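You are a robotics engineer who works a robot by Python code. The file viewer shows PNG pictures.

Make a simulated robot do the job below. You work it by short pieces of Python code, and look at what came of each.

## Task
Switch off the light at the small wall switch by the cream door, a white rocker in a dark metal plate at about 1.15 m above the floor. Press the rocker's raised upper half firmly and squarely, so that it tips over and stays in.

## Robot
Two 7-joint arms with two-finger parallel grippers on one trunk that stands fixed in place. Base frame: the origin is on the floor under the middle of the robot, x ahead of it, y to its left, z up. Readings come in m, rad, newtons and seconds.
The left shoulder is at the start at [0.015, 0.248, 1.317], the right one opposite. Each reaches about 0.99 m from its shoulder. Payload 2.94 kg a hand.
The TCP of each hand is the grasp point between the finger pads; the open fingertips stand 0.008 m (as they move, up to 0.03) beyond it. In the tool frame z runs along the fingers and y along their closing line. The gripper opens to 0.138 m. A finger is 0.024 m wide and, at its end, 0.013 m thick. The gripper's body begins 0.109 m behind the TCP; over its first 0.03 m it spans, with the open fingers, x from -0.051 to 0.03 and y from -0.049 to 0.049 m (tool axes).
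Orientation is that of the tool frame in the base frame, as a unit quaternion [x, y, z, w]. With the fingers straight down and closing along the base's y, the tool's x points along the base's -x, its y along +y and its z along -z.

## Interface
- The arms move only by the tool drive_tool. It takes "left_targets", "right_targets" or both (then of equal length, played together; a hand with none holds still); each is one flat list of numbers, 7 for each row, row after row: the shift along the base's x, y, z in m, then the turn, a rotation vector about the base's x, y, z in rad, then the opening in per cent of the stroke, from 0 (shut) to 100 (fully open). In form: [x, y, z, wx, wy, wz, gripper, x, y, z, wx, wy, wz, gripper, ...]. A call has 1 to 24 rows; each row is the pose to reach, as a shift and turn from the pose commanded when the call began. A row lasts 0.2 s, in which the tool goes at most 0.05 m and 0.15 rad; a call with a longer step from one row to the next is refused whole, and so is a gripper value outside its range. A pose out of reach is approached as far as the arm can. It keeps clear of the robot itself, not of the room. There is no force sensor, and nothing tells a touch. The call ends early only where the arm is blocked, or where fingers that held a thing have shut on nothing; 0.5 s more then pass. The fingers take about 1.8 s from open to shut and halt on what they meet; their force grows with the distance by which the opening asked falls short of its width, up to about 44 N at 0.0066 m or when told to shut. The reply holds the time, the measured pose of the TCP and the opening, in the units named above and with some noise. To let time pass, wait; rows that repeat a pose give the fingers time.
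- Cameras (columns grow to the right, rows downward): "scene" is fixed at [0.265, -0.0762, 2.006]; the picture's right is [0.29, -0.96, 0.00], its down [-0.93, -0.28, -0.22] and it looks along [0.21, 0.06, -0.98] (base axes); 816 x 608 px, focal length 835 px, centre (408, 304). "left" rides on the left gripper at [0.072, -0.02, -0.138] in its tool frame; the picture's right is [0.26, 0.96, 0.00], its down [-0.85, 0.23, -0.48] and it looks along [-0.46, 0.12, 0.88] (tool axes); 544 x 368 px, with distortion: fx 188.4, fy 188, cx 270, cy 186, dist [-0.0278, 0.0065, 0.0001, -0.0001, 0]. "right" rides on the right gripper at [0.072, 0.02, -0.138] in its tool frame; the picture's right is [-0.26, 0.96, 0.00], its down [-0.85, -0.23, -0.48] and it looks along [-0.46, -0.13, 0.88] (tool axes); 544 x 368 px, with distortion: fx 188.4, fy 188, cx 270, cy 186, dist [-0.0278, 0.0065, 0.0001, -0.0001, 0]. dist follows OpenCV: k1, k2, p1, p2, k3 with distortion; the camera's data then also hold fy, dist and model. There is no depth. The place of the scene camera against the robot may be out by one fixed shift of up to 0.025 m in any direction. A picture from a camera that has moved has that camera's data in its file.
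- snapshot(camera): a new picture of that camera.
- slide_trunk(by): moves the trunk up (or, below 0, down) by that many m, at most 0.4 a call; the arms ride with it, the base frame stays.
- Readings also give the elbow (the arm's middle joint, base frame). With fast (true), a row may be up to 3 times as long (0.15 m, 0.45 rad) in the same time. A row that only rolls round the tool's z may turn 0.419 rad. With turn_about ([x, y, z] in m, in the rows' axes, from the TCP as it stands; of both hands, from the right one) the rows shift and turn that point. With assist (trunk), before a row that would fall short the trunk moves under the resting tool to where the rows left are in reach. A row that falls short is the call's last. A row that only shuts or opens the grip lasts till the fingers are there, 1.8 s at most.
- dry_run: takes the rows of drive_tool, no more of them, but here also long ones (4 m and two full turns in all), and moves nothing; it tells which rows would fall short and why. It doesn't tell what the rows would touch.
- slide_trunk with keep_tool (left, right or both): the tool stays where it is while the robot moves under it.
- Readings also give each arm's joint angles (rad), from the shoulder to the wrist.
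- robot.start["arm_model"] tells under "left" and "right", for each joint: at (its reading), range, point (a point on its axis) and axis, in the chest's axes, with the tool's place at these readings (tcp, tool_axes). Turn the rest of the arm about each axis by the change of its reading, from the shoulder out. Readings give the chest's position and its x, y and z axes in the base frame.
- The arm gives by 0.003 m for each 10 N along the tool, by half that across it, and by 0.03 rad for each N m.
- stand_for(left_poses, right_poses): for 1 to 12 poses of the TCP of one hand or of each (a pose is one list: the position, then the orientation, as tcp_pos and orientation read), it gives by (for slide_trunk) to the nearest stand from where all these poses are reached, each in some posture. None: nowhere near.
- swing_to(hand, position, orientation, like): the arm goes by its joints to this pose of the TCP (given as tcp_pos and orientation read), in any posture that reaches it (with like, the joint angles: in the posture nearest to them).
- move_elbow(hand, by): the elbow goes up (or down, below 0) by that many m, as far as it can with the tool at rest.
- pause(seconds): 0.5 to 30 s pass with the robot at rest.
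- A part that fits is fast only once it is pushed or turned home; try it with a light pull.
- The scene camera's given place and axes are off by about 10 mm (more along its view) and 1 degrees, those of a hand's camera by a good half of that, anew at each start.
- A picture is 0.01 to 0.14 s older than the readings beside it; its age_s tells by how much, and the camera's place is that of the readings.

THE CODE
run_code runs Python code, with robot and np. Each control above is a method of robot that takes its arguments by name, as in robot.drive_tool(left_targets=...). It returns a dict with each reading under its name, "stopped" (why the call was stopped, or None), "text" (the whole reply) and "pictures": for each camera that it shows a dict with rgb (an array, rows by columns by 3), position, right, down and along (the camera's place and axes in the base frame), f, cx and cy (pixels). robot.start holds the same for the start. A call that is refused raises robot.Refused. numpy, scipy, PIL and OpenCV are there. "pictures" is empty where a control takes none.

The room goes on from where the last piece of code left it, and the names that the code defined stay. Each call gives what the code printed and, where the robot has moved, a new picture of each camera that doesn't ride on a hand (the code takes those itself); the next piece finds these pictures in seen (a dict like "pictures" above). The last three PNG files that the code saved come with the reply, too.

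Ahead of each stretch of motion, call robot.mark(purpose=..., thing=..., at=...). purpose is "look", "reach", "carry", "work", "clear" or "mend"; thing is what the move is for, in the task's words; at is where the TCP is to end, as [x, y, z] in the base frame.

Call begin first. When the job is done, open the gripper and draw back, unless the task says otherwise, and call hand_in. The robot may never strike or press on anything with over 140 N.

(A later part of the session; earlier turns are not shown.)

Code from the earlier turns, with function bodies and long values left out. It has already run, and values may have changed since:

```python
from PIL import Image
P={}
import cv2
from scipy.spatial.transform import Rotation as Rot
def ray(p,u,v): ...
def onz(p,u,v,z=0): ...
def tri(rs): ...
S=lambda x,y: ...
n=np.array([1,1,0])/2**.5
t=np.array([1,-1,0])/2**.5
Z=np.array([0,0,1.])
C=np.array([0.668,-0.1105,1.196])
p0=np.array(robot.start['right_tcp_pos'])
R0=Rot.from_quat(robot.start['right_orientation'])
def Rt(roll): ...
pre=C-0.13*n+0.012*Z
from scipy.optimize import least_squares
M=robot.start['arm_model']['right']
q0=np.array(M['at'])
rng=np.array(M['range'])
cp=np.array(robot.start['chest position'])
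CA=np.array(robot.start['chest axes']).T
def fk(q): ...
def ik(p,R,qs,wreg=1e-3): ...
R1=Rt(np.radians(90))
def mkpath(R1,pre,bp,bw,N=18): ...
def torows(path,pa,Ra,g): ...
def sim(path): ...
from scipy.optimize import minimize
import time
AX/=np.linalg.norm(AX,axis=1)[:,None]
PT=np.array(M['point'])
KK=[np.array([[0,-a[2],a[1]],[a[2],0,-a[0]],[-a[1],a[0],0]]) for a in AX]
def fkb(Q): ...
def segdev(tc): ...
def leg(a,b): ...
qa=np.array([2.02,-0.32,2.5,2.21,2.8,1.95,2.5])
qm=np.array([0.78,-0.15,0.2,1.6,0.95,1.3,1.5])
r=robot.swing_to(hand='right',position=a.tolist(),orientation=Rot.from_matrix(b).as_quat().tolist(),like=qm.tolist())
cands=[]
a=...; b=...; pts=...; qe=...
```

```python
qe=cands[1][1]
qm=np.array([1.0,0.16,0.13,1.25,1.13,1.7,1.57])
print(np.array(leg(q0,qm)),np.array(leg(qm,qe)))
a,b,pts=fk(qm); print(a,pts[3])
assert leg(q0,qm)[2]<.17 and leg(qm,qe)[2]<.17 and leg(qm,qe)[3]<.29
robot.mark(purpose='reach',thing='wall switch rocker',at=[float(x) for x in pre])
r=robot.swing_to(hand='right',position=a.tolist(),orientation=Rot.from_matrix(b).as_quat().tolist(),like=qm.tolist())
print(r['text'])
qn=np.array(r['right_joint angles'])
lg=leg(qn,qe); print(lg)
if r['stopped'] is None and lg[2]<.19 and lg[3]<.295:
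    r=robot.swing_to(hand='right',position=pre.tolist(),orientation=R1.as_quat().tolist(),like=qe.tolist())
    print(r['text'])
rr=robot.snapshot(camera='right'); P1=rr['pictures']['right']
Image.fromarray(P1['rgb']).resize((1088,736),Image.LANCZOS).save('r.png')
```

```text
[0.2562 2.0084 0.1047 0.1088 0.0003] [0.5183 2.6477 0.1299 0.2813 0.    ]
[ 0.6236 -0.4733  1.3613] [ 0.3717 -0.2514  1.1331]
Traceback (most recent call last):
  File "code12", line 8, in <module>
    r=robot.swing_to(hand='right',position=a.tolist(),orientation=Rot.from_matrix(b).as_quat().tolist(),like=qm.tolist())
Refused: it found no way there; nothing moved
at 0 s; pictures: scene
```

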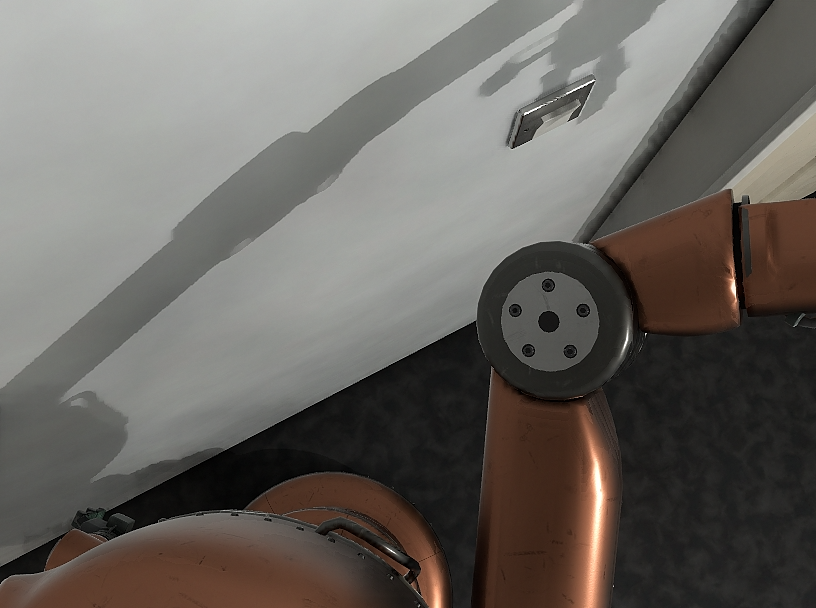

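```python
def jpath(Qs):
    tc,R,_=fkb(Qs); return [(tc[i],Rot.from_matrix(R[i])) for i in range(len(Qs))]
def bez(cps,N):
    from math import comb
    k=len(cps)-1; s=np.linspace(0,1,N+1)[1:,None]
    return sum(comb(k,i)*s**i*(1-s)**(k-i)*cps[i] for i in range(k+1))
def jac(q):
    R=np.eye(3); T=np.zeros(3); ps=[]; ax=[]
    for i in range(7):
        ps.append(R@PT[i]+T); ax.append(R@AX[i]); d=q[i]-q0[i]
        Ri=np.eye(3)+np.sin(d)*KK[i]+(1-np.cos(d))*(KK[i]@KK[i])
        T=T+R@(PT[i]-Ri@PT[i]); R=R@Ri
    tcp=R@np.array(M['tcp'])+T; ps=np.array(ps); ax=np.array(ax)
    return CA@tcp+cp,CA@R@np.array(M['tool_axes']).T,np.r_[CA@np.cross(ax,tcp-ps).T,CA@ax.T]
def sim2(path,qs=q0,sub=4):
    q=qs.copy(); Q=[]; es=[]
    for p,R in path:
        for k in range(sub+2):
            a,b,J=jac(q); e=np.r_[p-a,(R*Rot.from_matrix(b).inv()).as_rotvec()]
            q=np.clip(q+J.T@np.linalg.solve(J@J.T+1e-4*np.eye(6),e)/max(1,sub-k),rng[:,0],rng[:,1])
        Q.append(q); es.append(np.linalg.norm(e))
    return np.array(Q),max(es)
for name,(qv,qe_) in dict(direct=((q0+qe)/2,qe),a=(qm,qe),b=cands[0],c=cands[2],d=(np.array([0.78,-0.15,0.2,1.6,0.95,1.3,1.5]),qe)).items():
    path=jpath(bez([q0,qv,qe_],22))+[(pre+n*.12,R1)]
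    Q,e=sim2(path)
    try: tx=robot.dry_run(right_targets=torows(path,p0,R0,100))['text']
    except robot.Refused as ex: tx=str(ex)
    print(name,Q[10].round(2),Q[-2].round(2),round(e,3),tx[:200])
```

```text
direct [1.08 0.22 0.86 1.93 1.21 0.49 1.56] [ 0.13  0.72 -0.01  2.33  1.19 -0.63  1.37] 0.0 right hand would fall short: row 16, 17, 18, 19, 20, 21, 22, 23 (row 16: joint 6 at its end (1 is at the shoulder); short by 0.04 m and 3.613 rad; another posture of the arm reaches the last pose; wit
a [ 1.23 -0.02  0.83  1.55  0.78  0.86  1.77] [ 0.18  1.14 -0.38  2.27  0.63 -0.13  2.05] 0.0 right hand would fall short: row 17 (row 17: joint 6 at its end (1 is at the shoulder); short by 0.036 m and 4.067 rad; another posture of the arm reaches the last pose; with assist the robot looks fo
b [ 1.17 -0.07  0.76  1.56  0.61  0.94  1.92] [ 0.2   1.18 -0.45  2.21  0.26 -0.04  2.41] 0.0 right hand would fall short: row 16, 17, 18, 19, 20, 21, 22, 23 (row 16: joint 6 at its end (1 is at the shoulder); short by 0.029 m and 3.857 rad; another posture of the arm reaches the last pose; wi
c [1.07 0.09 0.91 1.68 1.22 0.43 1.53] [ 0.13  0.65  0.03  2.33  1.2  -0.71  1.33] 0.0 right hand would fall short: row 16 (row 16: the arm is stretched; short by 0.034 m and 3.857 rad; another posture of the arm reaches the last pose; with assist the robot looks for a place from which 
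d [ 1.1  -0.14  0.8   1.73  0.73  0.71  1.75] [ 0.17  1.14 -0.37  2.28  0.68 -0.14  2.  ] 0.0 right hand would fall short: row 16, 17, 18, 19, 20, 21, 22, 23 (row 16: joint 6 at its end (1 is at the shoulder); short by 0.027 m and 3.508 rad; another posture of the arm reaches the last pose; wi
at 0 s; pictures: scene
```

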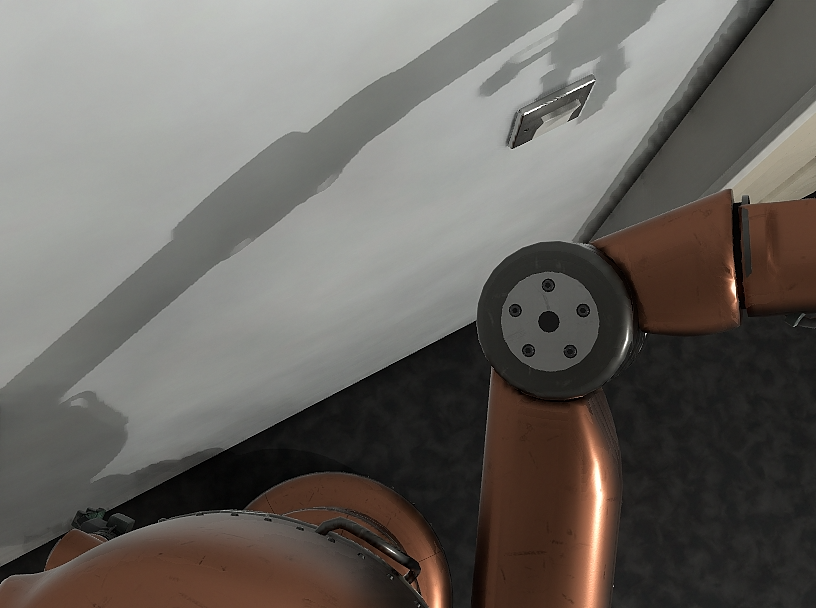

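```python
def rv2m(w):
    return cv2.Rodrigues(np.asarray(w,float))[0]
def m2rv(R):
    return cv2.Rodrigues(R)[0].ravel()
R0m=R0.as_matrix()
def sim3(Ps,Ws,qs=q0):
    q=qs.copy(); Q=[q]; em=0
    for p,w in zip(Ps,Ws):
        R=rv2m(w)@R0m
        for k in range(2):
            a,b,J=jac(q); D=R@b.T
            e=np.r_[p-a,.5*(D[2,1]-D[1,2]),.5*(D[0,2]-D[2,0]),.5*(D[1,0]-D[0,1])]
            q=q+J.T@np.linalg.solve(J@J.T+1e-4*np.eye(6),e)
        Q.append(q); em=max(em,np.linalg.norm(e))
    return np.array(Q),em
def build(x,w1,N):
    return bez([p0,p0+x[0:3]*.2,pre+x[3:6]*.2,pre],N),bez([np.zeros(3),x[6:9],x[9:12],w1],N)
def evalx(x,w1,full=False):
    Ps,Ws=build(x,w1,24); Q,em=sim3(Ps,Ws)
    L=np.linalg.norm(np.diff(np.r_[[p0],Ps],axis=0),axis=1).sum()
    Rr=Rot.from_rotvec(np.r_[[np.zeros(3)],Ws]); A=(Rr[1:]*Rr[:-1].inv()).magnitude().sum()
    dq=np.diff(Q,axis=0); JL=np.linalg.norm(dq,axis=1).sum()
    lo=rng[:,0]+.35; hi=rng[:,1]-.35; hi[3]=2.4
    pen=(np.maximum(0,lo-Q[4:])**2+np.maximum(0,Q[4:]-hi)**2).sum()+20*(np.maximum(0,Q[1:4,5]-1.98)**2).sum()
    c=L+.15*A+.06*JL+.1*(dq**2).sum()+2*pen+200*(np.maximum(0,Ps@n-.265)**2).sum()+200*((np.maximum(0,Ps@n-.17)*(Ps@t>.68))**2).sum()
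    return (c,L,A,JL,pen,Q,Ps,Ws) if full else c
res={}
for roll in (0,90,-90):
    w1=(Rt(np.radians(roll))*R0.inv()).as_rotvec()
    x=np.r_[0,-1.0,0, .5,-.8,1.0, -1.8,0,0, -1.5,-2.2,0.5]
    t0=time.time()
    s=minimize(evalx,x,args=(w1,),method='L-BFGS-B',options=dict(maxiter=45,eps=1e-4))
    c,L,A,JL,pen,Q,Ps,Ws=evalx(s.x,w1,True); res[roll]=(s.x,w1)
    rows=[float(v) for p,w in zip(Ps,Ws) for v in list(p-p0)+list(w)+[50]]
    print(roll,np.round([c,L,A,JL,pen,time.time()-t0],2),'\n',Q[::4].round(2),'\n',np.c_[Ps,[(rv2m(w)@R0m)[:,2] for w in Ws]][3::4].round(2),robot.dry_run(right_targets=rows)['text'])
```

```text
0 [3.2  0.57 3.67 3.76 0.87 9.25] 
 [[ 1.94  0.07  1.51  1.52  1.32  2.01  1.84]
 [ 1.84 -0.06  1.38  1.46  1.19  1.78  1.63]
 [ 1.74 -0.07  1.3   1.39  1.13  1.53  1.4 ]
 [ 1.71 -0.02  1.32  1.35  1.17  1.35  1.2 ]
 [ 1.79  0.03  1.44  1.39  1.31  1.37  1.05]
 [ 1.98 -0.    1.75  1.75  1.65  1.6   0.92]
 [ 2.01 -0.02  2.78  2.28  2.58  2.25  0.48]] 
 [[ 0.59 -0.44  1.34 -0.12 -0.43 -0.89]
 [ 0.62 -0.51  1.35 -0.13 -0.72 -0.69]
 [ 0.65 -0.56  1.36 -0.05 -0.8  -0.59]
 [ 0.66 -0.55  1.34  0.08 -0.66 -0.75]
 [ 0.64 -0.45  1.3   0.39 -0.07 -0.92]
 [ 0.58 -0.2   1.21  0.71  0.71  0.  ]] right hand would fall short: row 24 (row 24: joint 3, 6 at its end (1 is at the shoulder); short by 0.06 m and 0.297 rad; another posture of the arm reaches the last pose; with assist the robot looks for a place from which the rows are in reach)
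90 [3.16 0.58 3.28 4.08 0.88 5.16] 
 [[ 1.94  0.07  1.51  1.52  1.32  2.01  1.84]
 [ 1.91  0.03  1.74  1.93  1.95  1.76  1.64]
 [ 1.83 -0.02  1.83  1.97  2.32  1.48  1.67]
 [ 1.79 -0.06  1.79  1.9   2.29  1.17  1.9 ]
 [ 1.87 -0.06  1.79  1.84  2.    1.14  2.21]
 [ 2.03 -0.05  1.96  1.98  1.96  1.49  2.3 ]
 [ 2.04  0.03  2.81  2.28  2.52  2.22  1.99]] 
 [[ 0.63 -0.46  1.31  0.6   0.08 -0.8 ]
 [ 0.67 -0.51  1.3   0.77 -0.15 -0.62]
 [ 0.69 -0.55  1.3   0.71 -0.4  -0.58]
 [ 0.68 -0.54  1.3   0.59 -0.42 -0.69]
 [ 0.65 -0.44  1.27  0.62  0.01 -0.78]
 [ 0.58 -0.2   1.21  0.71  0.71  0.  ]] right hand would fall short: row 24 (row 24: joint 3, 6 at its end (1 is at the shoulder); short by 0.062 m and 0.314 rad; another posture of the arm reaches the last pose; with assist the robot looks for a place from which the rows are in reach)
-90 [3.16 0.39 4.42 4.83 0.84 4.26] 
 [[ 1.94  0.07  1.51  1.52  1.32  2.01  1.84]
 [ 1.87 -0.09  1.41  1.57  1.24  1.75  1.43]
 [ 1.86 -0.05  1.43  1.42  1.13  1.66  0.85]
 [ 1.89 -0.01  1.51  1.3   1.05  1.62  0.28]
 [ 1.97 -0.    1.64  1.36  1.1   1.62 -0.14]
 [ 2.12 -0.07  1.9   1.78  1.45  1.65 -0.37]
 [ 2.04  0.02  2.8   2.29  2.53  2.23 -1.14]] 
 [[ 0.59 -0.44  1.34 -0.03 -0.39 -0.92]
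 [ 0.6  -0.47  1.34 -0.12 -0.52 -0.85]
 [ 0.62 -0.48  1.34 -0.16 -0.54 -0.82]
 [ 0.62 -0.45  1.32 -0.08 -0.41 -0.91]
 [ 0.61 -0.37  1.28  0.24  0.07 -0.97]
 [ 0.58 -0.2   1.21  0.71  0.71 -0.  ]] right hand would fall short: row 24 (row 24: joint 3, 6 at its end (1 is at the shoulder); short by 0.041 m and 0.367 rad; another posture of the arm reaches the last pose; with assist the robot looks for a place from which the rows are in reach)
at 0 s; pictures: scene
```

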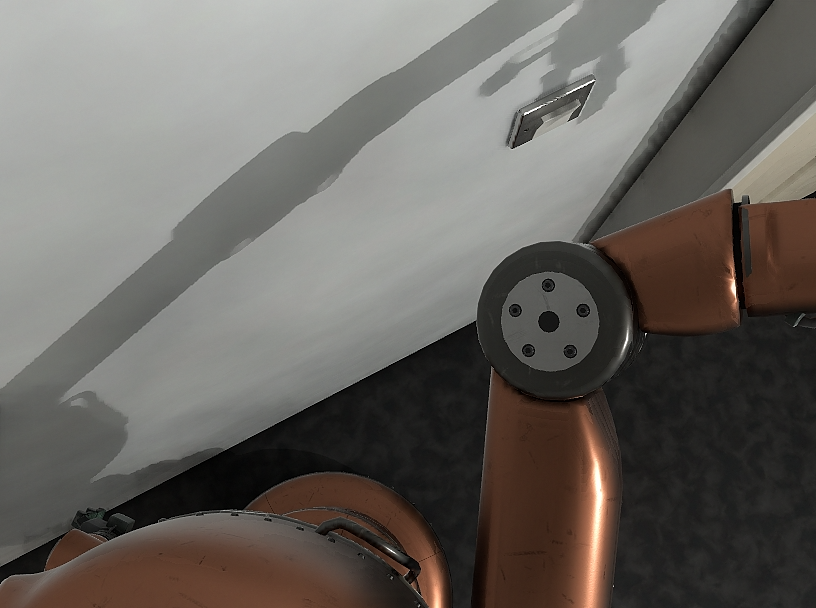

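```python
def sim4(Ps,Rs,qs=q0):
    q=qs.copy(); Q=[q]
    for p,R in zip(Ps,Rs):
        for k in range(2):
            a,b,J=jac(q); D=R@b.T
            e=np.r_[p-a,.5*(D[2,1]-D[1,2]),.5*(D[0,2]-D[2,0]),.5*(D[1,0]-D[0,1])]
            q=q+J.T@np.linalg.solve(J@J.T+1e-4*np.eye(6),e)
        Q.append(q)
    return np.array(Q)
def unwrap(Rs,Ra):
    out=[]; prev=np.zeros(3)
    for R in Rs:
        w=(Rot.from_matrix(R)*Ra.inv()).as_rotvec(); a=np.linalg.norm(w)
        if a>1e-6:
            w2=w*(1-2*np.pi/a)
            if np.linalg.norm(w2-prev)<np.linalg.norm(w-prev): w=w2
        out.append(w); prev=w
    return np.array(out)
def ev(x,qe,full=False):
    Ps,Rs,_=fkb(bez([q0,x[:7],x[7:],qe],24)); Q=sim4(Ps,Rs)
    L=np.linalg.norm(np.diff(np.r_[[p0],Ps],axis=0),axis=1).sum()
    A=np.linalg.norm(np.diff(np.r_[[R0m],Rs],axis=0).reshape(-1,9),axis=1).sum()/2**.5
    dq=np.diff(Q,axis=0); JL=np.linalg.norm(dq,axis=1).sum()
    lo=rng[:,0]+.4; hi=rng[:,1]-.4; hi[3]=2.36; hi[5]=1.85
    pen=(np.maximum(0,lo-Q[3:])**2+np.maximum(0,Q[3:]-hi)**2).sum()+20*(np.maximum(0,Q[1:3,5]-1.98)**2).sum()+max(0,Q[-1,5]+.5)**2+max(0,Q[-1,1]-.8)**2
    c=L+.15*A+.06*JL+.1*(dq**2).sum()+10*pen+200*(np.maximum(0,Ps@n-.265)**2).sum()+200*((np.maximum(0,Ps@n-.17)*np.clip((Ps@t-.62)/.08,0,1))**2).sum()
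    return (c,L,A,JL,pen,Q,Ps,Rs) if full else c
res={}
for roll in (0,90):
    qe,e=ik(pre,Rt(np.radians(roll)),np.array([0.17,0.41,0.16,2.33,1.19,-0.97,1.22+np.radians(roll-90)]))
    x=np.r_[q0+(qe-q0)/3,q0+2*(qe-q0)/3]
    s=minimize(ev,x,args=(qe,),method='L-BFGS-B',options=dict(maxiter=70,eps=1e-4))
    c,L,A,JL,pen,Q,Ps,Rs=ev(s.x,qe,True); res[roll]=(s.x,qe)
    rows=[float(v) for p,w in zip(Ps,unwrap(Rs,R0)) for v in list(p-p0)+list(w)+[50]]
    print(roll,np.round([c,L,A,JL,pen],2),'\n',Q[::3].round(2),'\n',np.c_[Ps,Rs[:,:,2],Ps@n,Ps@t][2::3].round(2),robot.dry_run(right_targets=rows)['text'])
```

```text
0 [2.01 0.79 5.52 4.79 0.  ] 
 [[ 1.94  0.07  1.51  1.52  1.32  2.01  1.84]
 [ 1.74  0.03  1.29  1.41  1.31  1.44  1.5 ]
 [ 1.47  0.    1.14  1.44  1.3   0.89  1.2 ]
 [ 1.18 -0.01  1.03  1.57  1.27  0.36  0.94]
 [ 0.85  0.02  0.89  1.76  1.17 -0.05  0.81]
 [ 0.45  0.2   0.62  1.97  1.17 -0.24  0.67]
 [ 0.17  0.43  0.42  2.16  1.19 -0.38  0.44]
 [ 0.05  0.64  0.23  2.29  1.18 -0.48  0.18]
 [ 0.13  0.8  -0.06  2.33  1.17 -0.55 -0.15]] 
 [[ 0.63 -0.56  1.37  0.01 -0.71 -0.7   0.05  0.84]
 [ 0.68 -0.64  1.4   0.1  -0.99 -0.14  0.03  0.93]
 [ 0.69 -0.65  1.41  0.26 -0.89  0.37  0.02  0.95]
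 [ 0.67 -0.62  1.4   0.48 -0.58  0.66  0.03  0.91]
 [ 0.64 -0.55  1.37  0.7  -0.19  0.69  0.06  0.84]
 [ 0.61 -0.45  1.33  0.85  0.17  0.51  0.11  0.75]
 [ 0.59 -0.34  1.28  0.85  0.47  0.24  0.18  0.66]
 [ 0.58 -0.2   1.21  0.71  0.71 -0.    0.26  0.55]] every row is in reach
90 [1.77 0.73 4.61 4.37 0.  ] 
 [[ 1.94  0.07  1.51  1.52  1.32  2.01  1.84]
 [ 1.74  0.03  1.25  1.33  1.24  1.52  1.73]
 [ 1.45 -0.    1.06  1.34  1.14  1.04  1.68]
 [ 1.13 -0.01  0.88  1.49  1.05  0.59  1.68]
 [ 0.78  0.02  0.71  1.72  0.96  0.19  1.71]
 [ 0.45  0.14  0.51  1.98  0.92 -0.11  1.75]
 [ 0.18  0.32  0.34  2.21  0.92 -0.34  1.72]
 [ 0.06  0.55  0.17  2.34  0.99 -0.48  1.63]
 [ 0.13  0.8  -0.06  2.33  1.17 -0.55  1.42]] 
 [[ 0.63 -0.54  1.37 -0.06 -0.72 -0.69  0.07  0.83]
 [ 0.68 -0.61  1.4  -0.01 -0.99 -0.12  0.05  0.91]
 [ 0.69 -0.63  1.4   0.17 -0.9   0.39  0.04  0.93]
 [ 0.67 -0.59  1.39  0.43 -0.6   0.67  0.05  0.89]
 [ 0.64 -0.52  1.37  0.68 -0.23  0.7   0.09  0.82]
 [ 0.61 -0.42  1.33  0.84  0.14  0.53  0.14  0.72]
 [ 0.58 -0.31  1.27  0.85  0.45  0.27  0.2   0.63]
 [ 0.58 -0.2   1.21  0.71  0.71 -0.    0.26  0.55]] every row is in reach
at 0 s; pictures: scene
```

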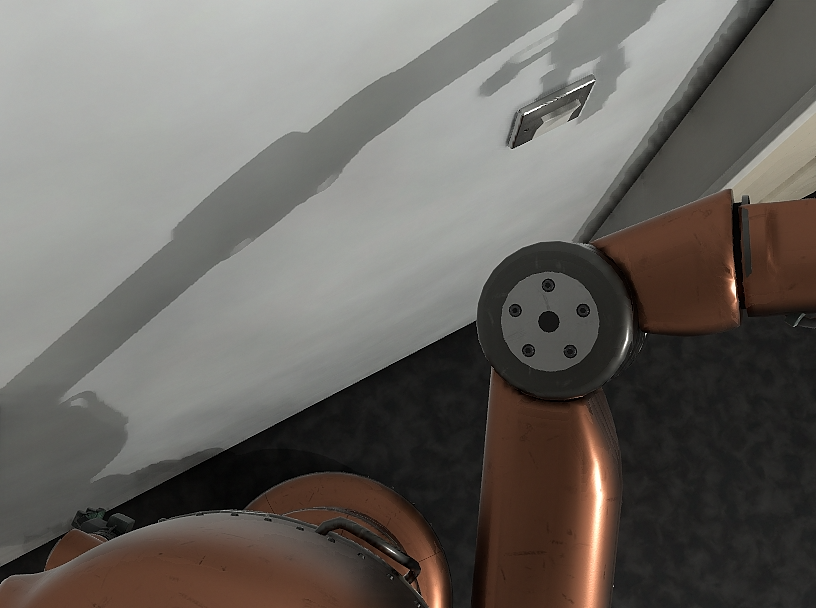

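```python
x,qe=res[90]
Qd=np.r_[[q0],bez([q0,x[:7],x[7:],qe],600)]
Pd,Rd,_=fkb(Qd); RR=Rot.from_matrix(Rd)
u=np.linspace(0,1,601)[:,None]; Pd=Pd+(1-u)*(p0-Pd[0])+u*(pre-Pd[-1])
st=np.maximum(np.linalg.norm(np.diff(Pd,axis=0),axis=1)/.04,(RR[1:]*RR[:-1].inv()).magnitude()/.135)
cum=np.r_[0,np.cumsum(st)]; N=int(np.ceil(cum[-1]))+1
wts=np.ones(N); wts[-1]=.4; wts[-2]=.75
idx=np.minimum(np.searchsorted(cum,np.cumsum(wts)/wts.sum()*cum[-1]),600)
path=[(Pd[i],RR[int(i)]) for i in idx]; path[-1]=(pre,R1)
k=N-22; g=np.clip(np.linspace(100,-25,N),0,100)
rowsA=torows(path[:k],p0,R0,g[:k]); rowsB=torows(path[k:],*path[k-1],g[k:])
for rows in (rowsA,rowsB):
    A=np.r_[[np.zeros(7)],np.reshape(rows,(-1,7))]; D=np.diff(A,axis=0)
    print(len(A)-1,np.linalg.norm(D[:,:3],axis=1).max(),np.linalg.norm(D[:,3:6],axis=1).max())
    assert np.linalg.norm(D[:,3:6],axis=1).max()<.15
robot.mark(purpose='reach',thing='wall switch rocker',at=[float(v) for v in pre])
r=robot.drive_tool(right_targets=rowsA); print(r['text'])
qn=np.array(r['right_joint angles'])
print(sim4([p for p,_ in path[k:]],[R.as_matrix() for _,R in path[k:]],qn)[-1])
d=robot.dry_run(right_targets=rowsB)['text']; print(d)
if r['stopped'] is None and d.startswith('every') and np.linalg.norm(np.array(r['right_tcp_pos'])-path[k-1][0])<.01:
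    r=robot.drive_tool(right_targets=rowsB); print(r['text'])
rr=robot.snapshot(camera='right'); P1=rr['pictures']['right']
Image.fromarray(P1['rgb']).resize((1088,736),Image.LANCZOS).save('r.png')
```

```text
14 0.022948053196201766 0.13843106788725257
22 0.03774405071916484 0.14251997663556004
time_s: 3.6
left_tcp_pos: [0.0479, 0.34, 0.4808]
left_orientation: [0.064, 0.997, 0.013, 0.05]
left_grip_width: 0.1377
left_joint angles: [-0.663, 0.194, -0.281, 1.442, 0.009, -0.646, 0.024]
left_elbow: [-0.1975, 0.2913, 1.0116]
right_tcp_pos: [0.6842, -0.6241, 1.4029]
right_orientation: [0.239, -0.607, 0.72, 0.235]
right_grip_width: 0.0737
right_joint angles: [1.382, -0.049, 1.101, 1.386, 0.944, 0.75, 1.749]
right_elbow: [0.4076, -0.162, 1.2397]
right joints allow a turn about the tool's z of: [1.396, -5.76]
trunk travel left (down, up): [-0.484, 0.25]
chest position: [0.0083, 0.0001, 1.3124]
chest axes: [[0.9997, 0.0, -0.0239], [0.0, 1.0, 0.0], [0.0239, 0.0, 0.9997]]
[ 0.1475  1.0514 -0.2602  2.3129  0.9495 -0.2573  1.7203]
every row is in reach
time_s: 8.7
left_tcp_pos: [0.0479, 0.3398, 0.4808]
left_orientation: [0.064, 0.997, 0.013, 0.05]
left_grip_width: 0.1377
left_joint angles: [-0.661, 0.194, -0.281, 1.438, 0.009, -0.644, 0.024]
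left_elbow: [-0.1938, 0.2925, 1.0082]
right_tcp_pos: [0.5749, -0.2034, 1.2084]
right_orientation: [0.271, 0.654, 0.652, 0.271]
right_grip_width: 0.0
right_joint angles: [0.136, 1.035, -0.239, 2.32, 0.979, -0.279, 1.684]
right_elbow: [0.0944, -0.5665, 1.1197]
right joints allow a turn about the tool's z of: [1.745, -6.283]
trunk travel left (down, up): [-0.484, 0.25]
chest position: [0.008, -0.0, 1.3129]
chest axes: [[0.9997, -0.0001, -0.0236], [0.0001, 1.0, 0.0001], [0.0236, -0.0001, 0.9997]]
at 9 s; pictures: scene, r.png
```

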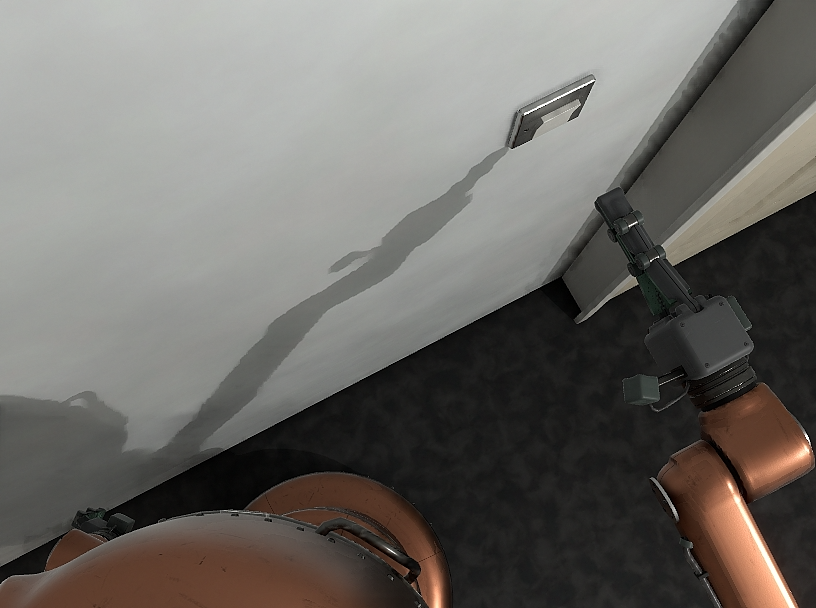

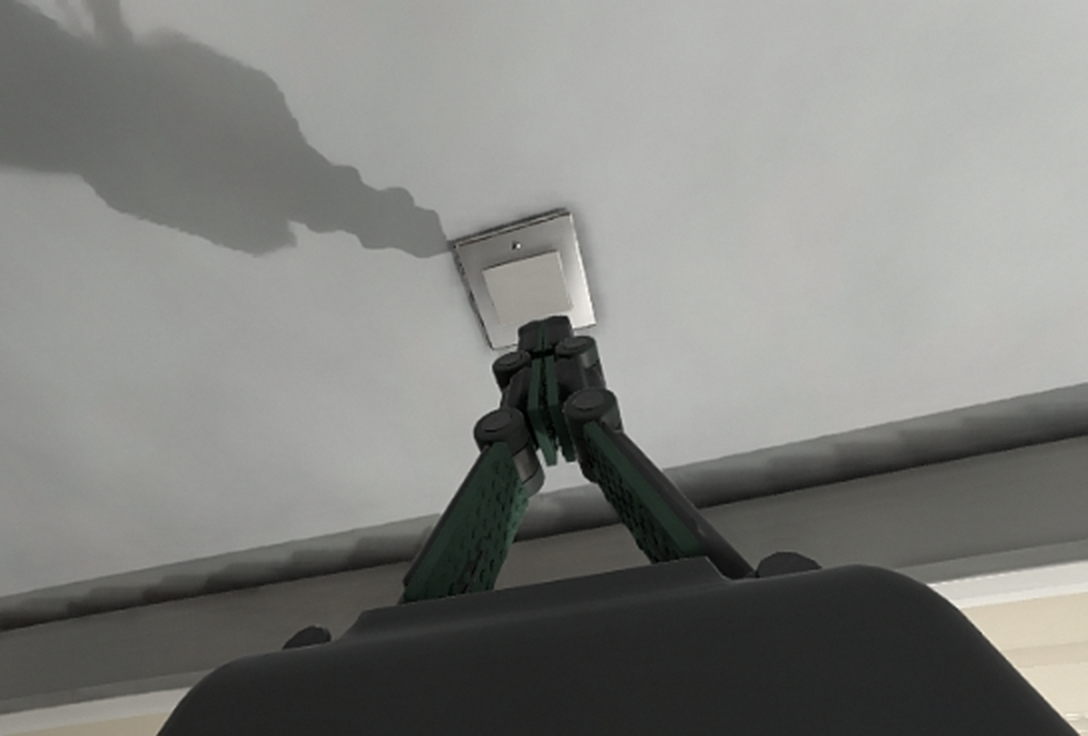

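```python
def avg(c,m=6):
    rs_=[robot.snapshot(camera=c) for _ in range(m)]; ps=[a['pictures'][c] for a in rs_]
    p=dict(ps[0]); p['rgb']=np.mean([a['rgb'] for a in ps],0).astype(np.uint8)
    for k_ in('position','right','down','along'): p[k_]=np.mean([a[k_] for a in ps],0)
    return p
def crop(p,x0,y0,w,h,s,name,gam=1):
    a=(255*(p['rgb'][y0:y0+h,x0:x0+w]/255.)**gam).astype(np.uint8)
    Image.fromarray(a).resize((w*s,h*s),Image.BICUBIC).save(name)
P1=avg('right'); S1=avg('scene',3)
print({k:v for k,v in P1.items() if k!='rgb'})
crop(P1,210,95,100,100,10,'r.png',.8)
crop(S1,490,60,180,200,6,'s.png',.8)
```

```text
{'position': array([ 0.4267, -0.2513,  1.2266]), 'right': array([ 0.1875, -0.185 ,  0.9647]), 'down': array([ 0.2627, -0.9369, -0.2308]), 'along': array([ 0.9465,  0.2967, -0.1271]), 'f': 188.4, 'cx': 270.0, 'cy': 186.0, 'fy': 188.0, 'dist': array([-0.0278,  0.0065,  0.0001, -0.0001,  0.    ]), 'model': 'radial', 'age_s': 0.057}
at 9 s; pictures: r.png, s.png
```

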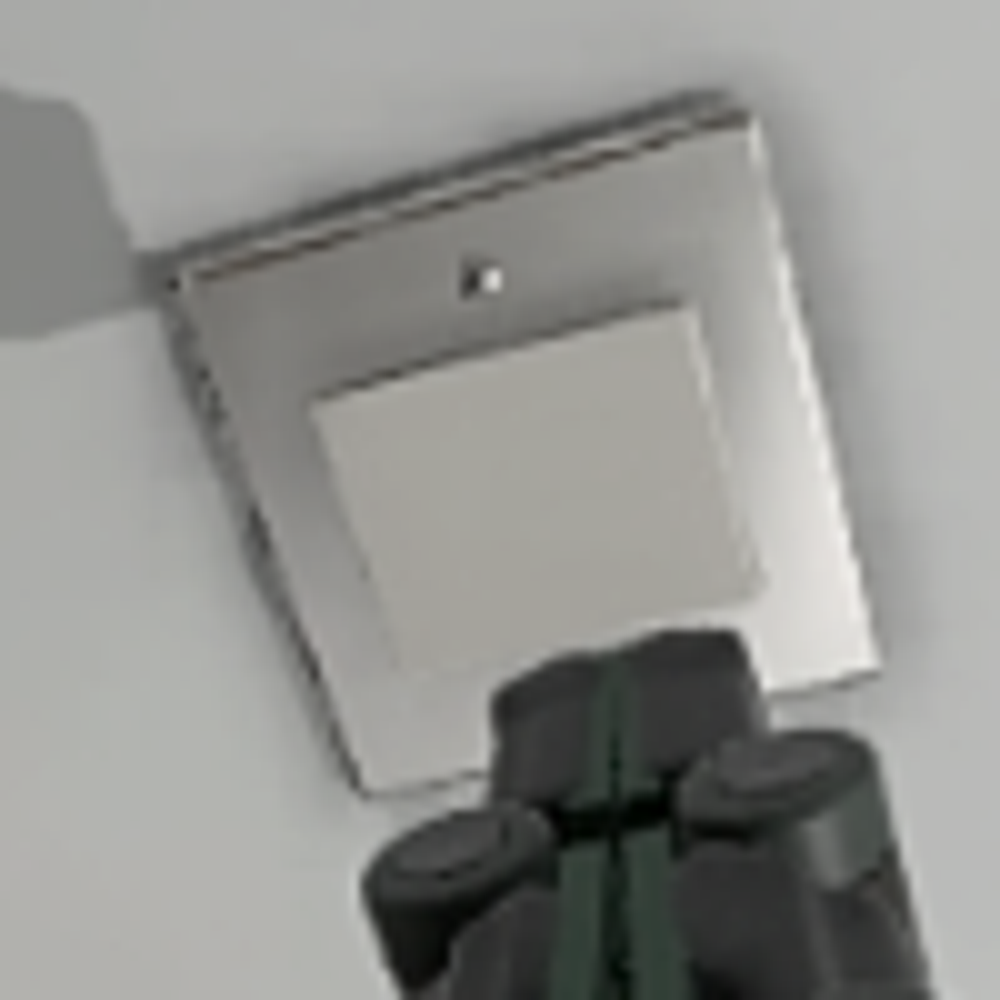

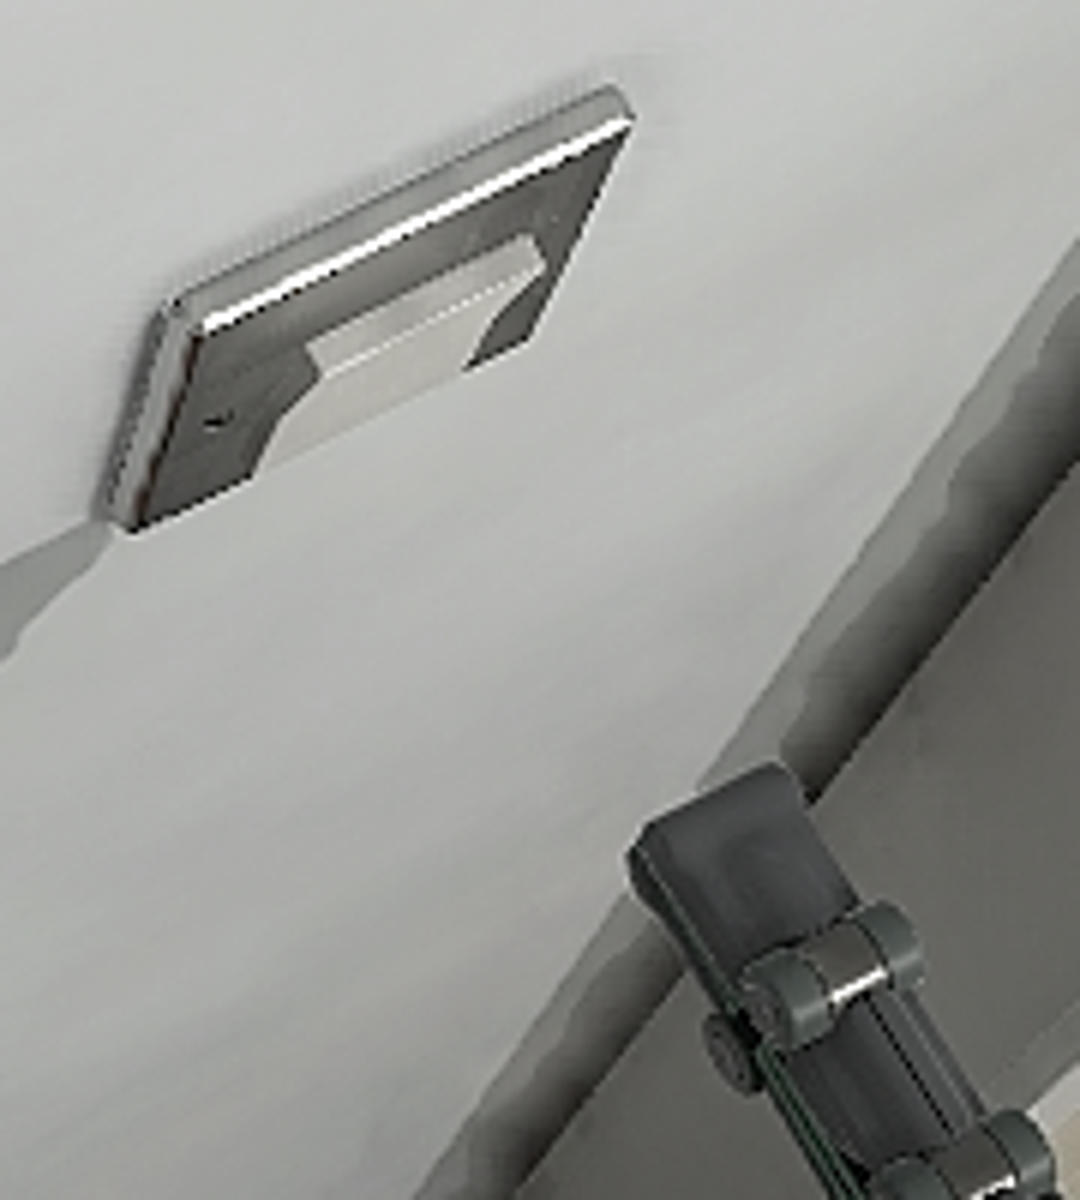

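```python
W=np.array([n,t,Z])
def cf(x0,y0,s): return lambda x,y:(x0+x/s-.5,y0+y/s-.5)
fA,fB,fS=cf(420,100,10),cf(210,95,10),cf(490,60,6)
obs={'pTL':dict(A=fA(1150,243),B=fB(755,120),S=fS(200,330)),
'pTR':dict(A=fA(560,748),B=fB(880,672),S=fS(632,120)),
'pBR':dict(A=fA(140,552),B=fB(368,795),S=fS(530,342)),
'pBL':dict(A=fA(548,150),B=fB(185,283),S=fS(132,533)),
'rTL':dict(A=fA(828,310),B=fB(692,305),S=fS(325,377)),
'rTR':dict(A=fA(555,580),B=fB(765,592),S=fS(546,268)),
'rBL':dict(A=fA(497,256),B=fB(310,405),S=fS(252,477)),
'rBR':dict(A=fA(270,477),B=fB(405,685),S=fS(466,371)),
'scL':dict(A=fA(738,252),B=fB(482,279),S=fS(218,418))}
cams=dict(A=P['right'],B=P1,S=S1)
for k_,o in obs.items():
    a,e=tri([ray(cams[c],*o[c]) for c in 'AB']); b,e2=tri([ray(cams[c],*o[c]) for c in 'ABS'])
    print(k_,W@a,np.round(e,4),W@b,np.round(e2,4))
tcp1=np.array(r['right_tcp_pos']); print('tcp',W@tcp1)
a,e=tri([ray(P1,*fB(735,630)),ray(S1,*fS(648,828))]); print('tip upper-left corner',W@(a-tcp1),e)
for uv in [(735,630),(665,632),(620,650),(570,655),(497,695)]:
    o,d=ray(P1,*fB(*uv)); s=((tcp1-0.012*t-o)@t)/(d@t); print(uv,W@(o+s*d-tcp1))
for uv in [(648,828),(778,762)]:
    print(W@(onz(S1,*fS(*uv),tcp1[2]+.012)-tcp1))
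```

```text
pTL [0.3838 0.508  1.2383] [0.0003 0.0003] [0.3942 0.5093 1.2378] [0.0072 0.0008 0.0068]
pTR [0.386  0.588  1.2385] [0.0005 0.0005] [0.3939 0.5912 1.2384] [0.0062 0.0009 0.0059]
pBR [0.3836 0.5865 1.1593] [0.0009 0.0009] [0.3926 0.5898 1.1568] [0.0065 0.0008 0.0062]
pBL [0.3813 0.5077 1.1609] [0.0001 0.0001] [0.3937 0.5084 1.1569] [0.0072 0.0011 0.0064]
rTL [0.373  0.5267 1.2247] [0.0003 0.0003] [0.3822 0.5286 1.224 ] [0.0066 0.0009 0.0063]
rTR [0.3776 0.5688 1.2247] [0.0008 0.0008] [0.3832 0.5713 1.2247] [0.0048 0.0013 0.0051]
rBL [0.3784 0.5266 1.1722] [0.0001 0.0001] [0.3892 0.5282 1.1693] [0.0069 0.0008 0.0063]
rBR [0.3791 0.5688 1.1717] [0.0002 0.0002] [0.3889 0.5717 1.1692] [0.0068 0.0005 0.0064]
scL [0.3828 0.5177 1.1988] [0.0001 0.0001] [0.3931 0.519  1.1969] [0.0066 0.0008 0.0061]
tcp [0.2627 0.5503 1.2084]
tip upper-left corner [ 0.0307 -0.0093  0.0135] [np.float64(0.0004945133393534079), np.float64(0.0004945133393532987)]
(735, 630) [ 0.022  -0.012   0.0139]
(665, 632) [ 0.0261 -0.012   0.0075]
(620, 650) [ 0.0244 -0.012   0.0032]
(570, 655) [ 0.0265 -0.012  -0.0016]
(497, 695) [ 0.021  -0.012  -0.0083]
[ 0.0312 -0.0092  0.012 ]
[0.0308 0.0157 0.012 ]
at 9 s; pictures: none, as the robot has not moved
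```

```python
def proj(p,X,e=np.zeros(6)):
    Rm=np.array([p['right'],p['down'],p['along']])
    v=rv2m(e[3:])@(Rm@(X-p['position'])-e[:3]); x,y=v[:2]/v[2]
    if 'dist' in p:
        r2=x*x+y*y; kk=1+p['dist'][0]*r2+p['dist'][1]*r2*r2; x*=kk; y*=kk
    return np.array([p['cx']+p['f']*x,p['cy']+p.get('fy',p['f'])*y])
def model(m):
    cn,ct,cz,hp,hw,hh,dT,dB,sc,tip=m
    L={'pTL':(0,-hp,hp),'pTR':(0,hp,hp),'pBR':(0,hp,-hp),'pBL':(0,-hp,-hp),'rTL':(-dT,-hw,hh),'rTR':(-dT,hw,hh),'rBL':(-dB,-hw,-hh),'rBR':(-dB,hw,-hh),'scL':(-.0005,-sc,0)}
    return {k:W.T@(np.array(v)+[cn,ct,cz]) for k,v in L.items()}
tipobs=[('B',tcp1,(0,-.0115,0),fB(618,645)),('S',tcp1,(-.001,-.0115,.010),fS(648,826)),('S',tcp1,(-.001,.0115,.010),fS(775,760))]
def fit():
    def f(x):
        X=model(x[:10]); eh,es=x[10:16],x[16:22]; out=[]
        for k_,o in obs.items():
            for c,uv in o.items(): out+=list((proj(cams[c],X[k_],es if c[0]=='S' else eh)-uv)/.6)
        for c,tc,d,uv in tipobs:
            out+=list((proj(cams[c],tc+W.T@(np.array(d)+[x[9],0,0]),es if c[0]=='S' else eh)-uv)/1.)
        return np.r_[out,eh[:3]/.004,eh[3:]/.008,es[:3]/.014,es[3:]/.015,(x[9]-.028)/.003]
    s=least_squares(f,np.r_[.39,.55,1.197,.041,.021,.026,.01,.004,.03,.028,np.zeros(12)],x_scale=.01)
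    cov=np.linalg.inv(s.jac.T@s.jac)
    print(s.x[:10],'\n sd',np.sqrt(np.diag(cov))[:10],'\n',s.x[10:16],s.x[16:],'rms',np.sqrt(np.mean(s.fun**2)))
    v=np.zeros(22); v[0]=1; v[9]=-1; print('TCP n at plate',v@s.x,np.sqrt(v@cov@v))
    return s.x
X=fit()
```

```text
[0.3916 0.55   1.1949 0.041  0.0215 0.0276 0.0114 0.0047 0.031  0.0265] 
 sd [0.0017 0.0009 0.0012 0.0004 0.0003 0.0004 0.0005 0.0005 0.0005 0.0014] 
 [-0.0021  0.0006 -0.0032  0.0061  0.0039 -0.0076] [-0.0002  0.008   0.0101  0.0009 -0.0048  0.0147] rms 0.6431313441343951
TCP n at plate 0.36506128387547315 0.0013620958648404087
at 9 s; pictures: none, as the robot has not moved
```

```python
cmd=pre.copy()
def go(target,fr,g=0):
    global cmd
    d=target-cmd; g=np.broadcast_to(g,(len(fr),))
    rows=[float(v) for s,gi in zip(fr,g) for v in list(d*s)+[0,0,0,gi]]
    r=robot.drive_tool(right_targets=rows); cmd=target.copy()
    print(r['stopped'],'cmd',W@cmd,'meas',W@np.array(r['right_tcp_pos']),r['right_orientation'],r['right_grip_width'],r['right_joint angles'])
    return r
near=W.T@np.array([0.335,0.550,1.2115])
print(robot.dry_run(right_targets=[float(v) for v in list(near+0.035*n-cmd)+[0,0,0,0]])['text'])
robot.mark(purpose='reach',thing="rocker's raised upper half",at=near.tolist())
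r=go(near,[.25,.6,.87,1])
P2=avg('right'); S2=avg('scene',3); tcp2=np.array(r['right_tcp_pos'])
crop(P2,200,100,120,120,9,'r.png',.8)
crop(S2,490,60,140,140,8,'s.png',.8)
for k_,v in model(X[:10]).items(): print(k_,(proj(P2,v,X[10:16])+.5-[200,100])*9)
```

```text
every row is in reach
None cmd [0.335  0.55   1.2115] meas [0.334  0.5479 1.2119] [0.272, 0.653, 0.653, 0.271] 0.0 [0.325, 0.831, -0.33, 2.217, 0.852, -0.429, 1.712]
pTL [778.1999 153.4527]
pTR [920.8879 773.2195]
pBR [344.2653 911.616 ]
pBL [101.3708 351.9501]
rTL [708.979  379.4513]
rTR [796.4924 710.2023]
rBL [261.1067 487.2366]
rBR [383.0304 788.6138]
scL [457.5405 340.2559]
at 10 s; pictures: scene, r.png, s.png
```

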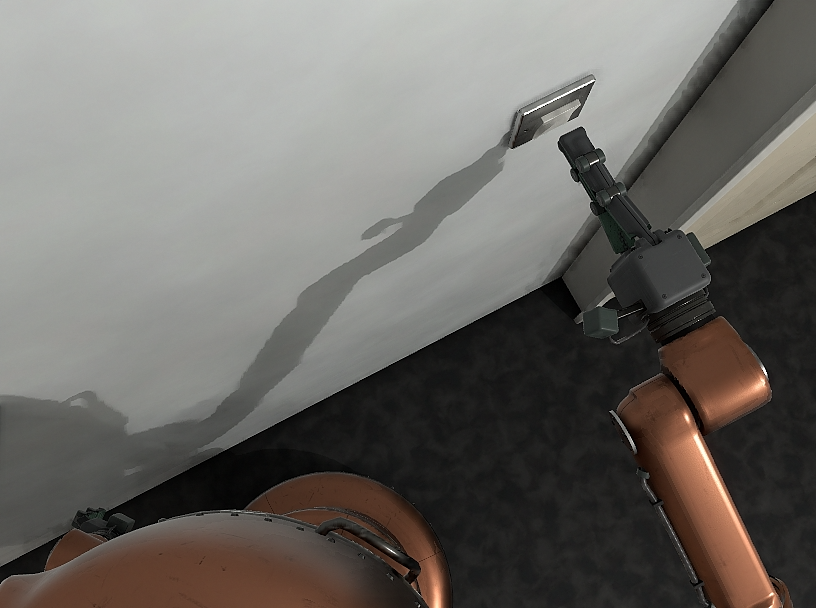

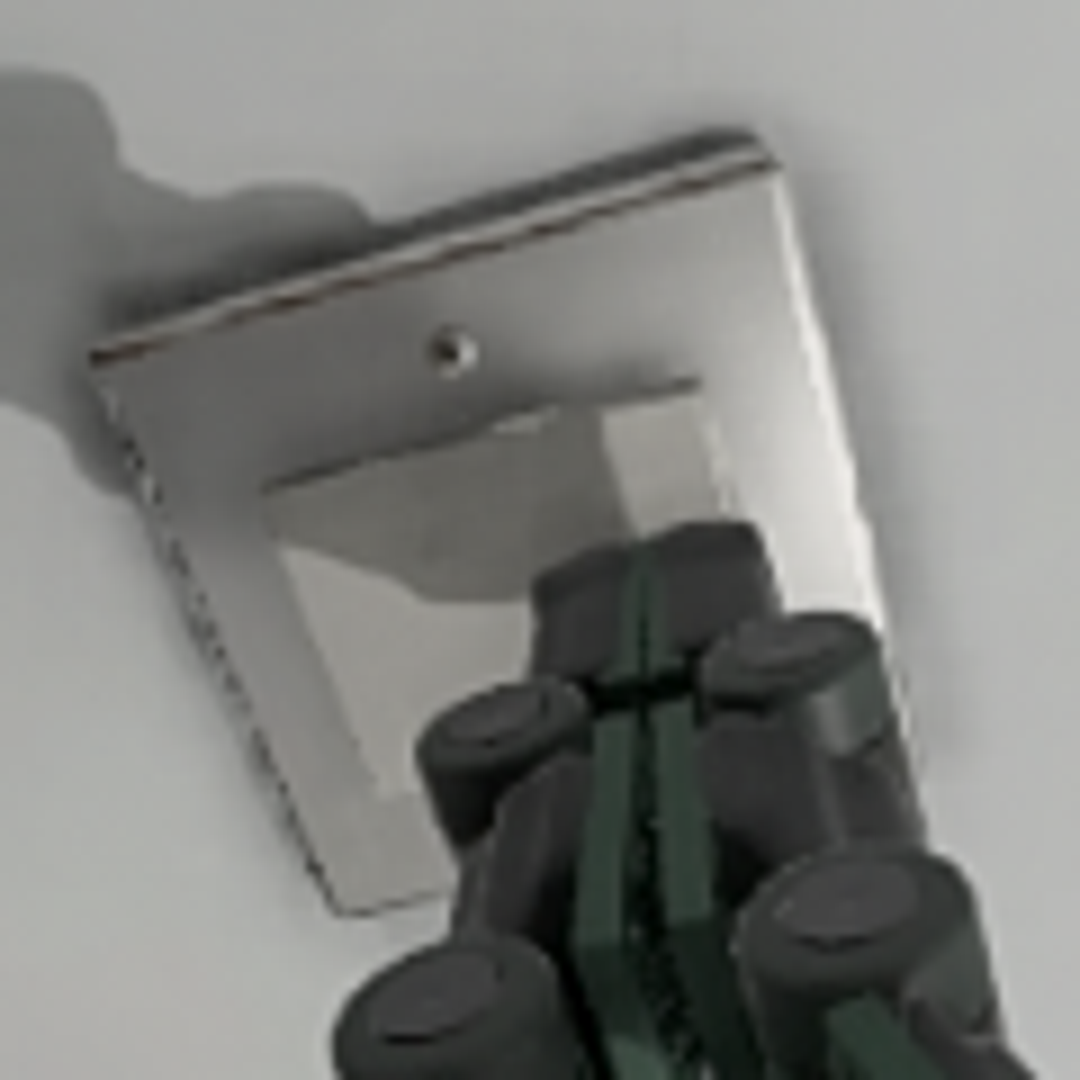

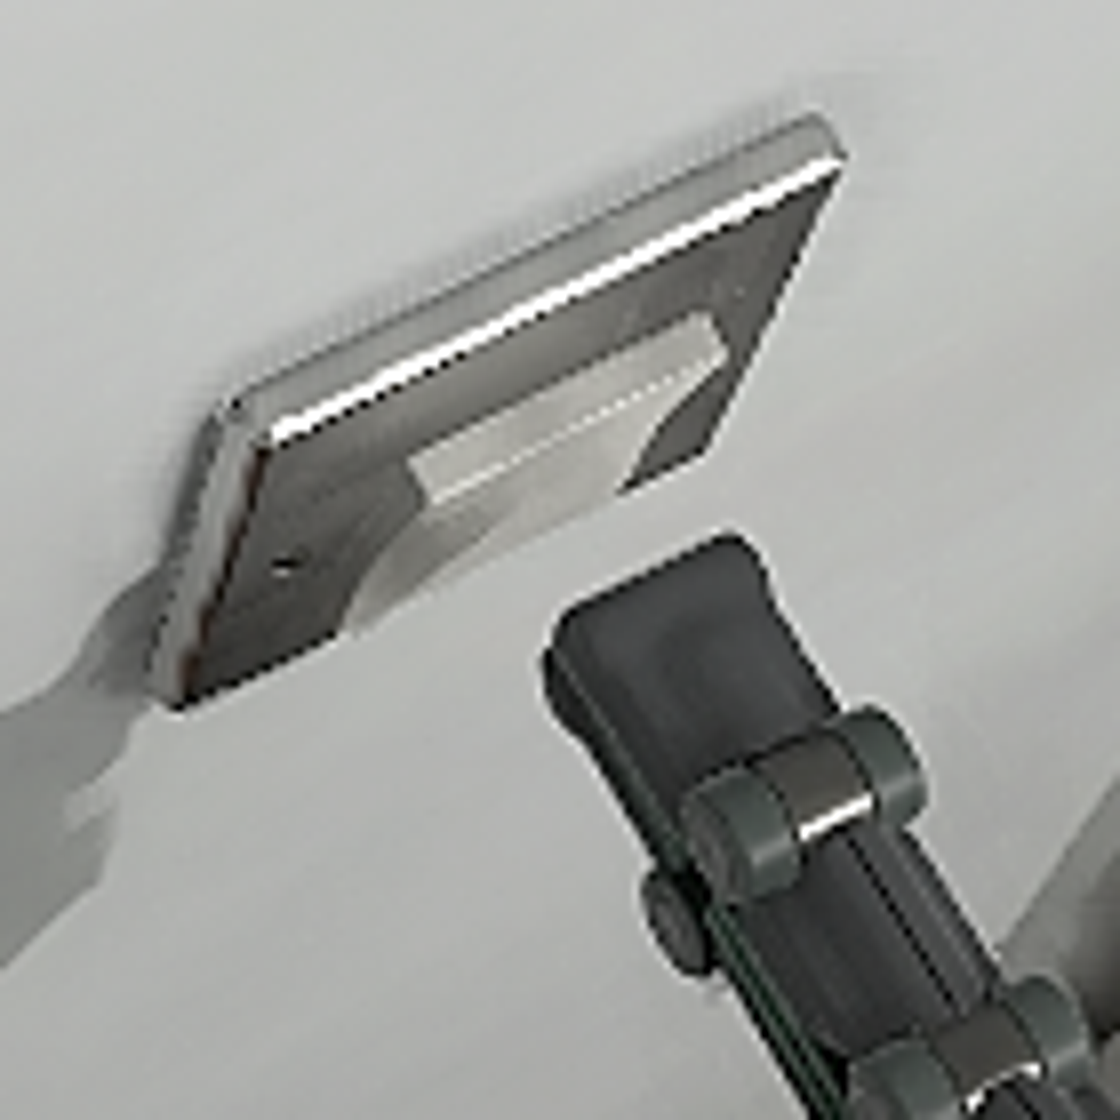

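```python
press=W.T@np.array([0.365,0.5505,1.2115])
robot.mark(purpose='work',thing="rocker's raised upper half",at=press.tolist())
r=go(press,[.3,.55,.72,.86,1])
P3=avg('right'); S3=avg('scene',3)
crop(P3,200,100,120,120,9,'r.png',.8)
crop(S3,490,60,140,140,8,'s.png',.8)
print(S2['rgb'].mean(),S3['rgb'].mean())
```

```text
None cmd [0.365  0.5505 1.2115] meas [0.3588 0.5498 1.2112] [0.272, 0.653, 0.653, 0.271] 0.0 [0.386, 0.773, -0.36, 2.162, 0.822, -0.459, 1.712]
104.8472430501806 0.033844760491916065
at 11 s; pictures: scene, r.png, s.png
```

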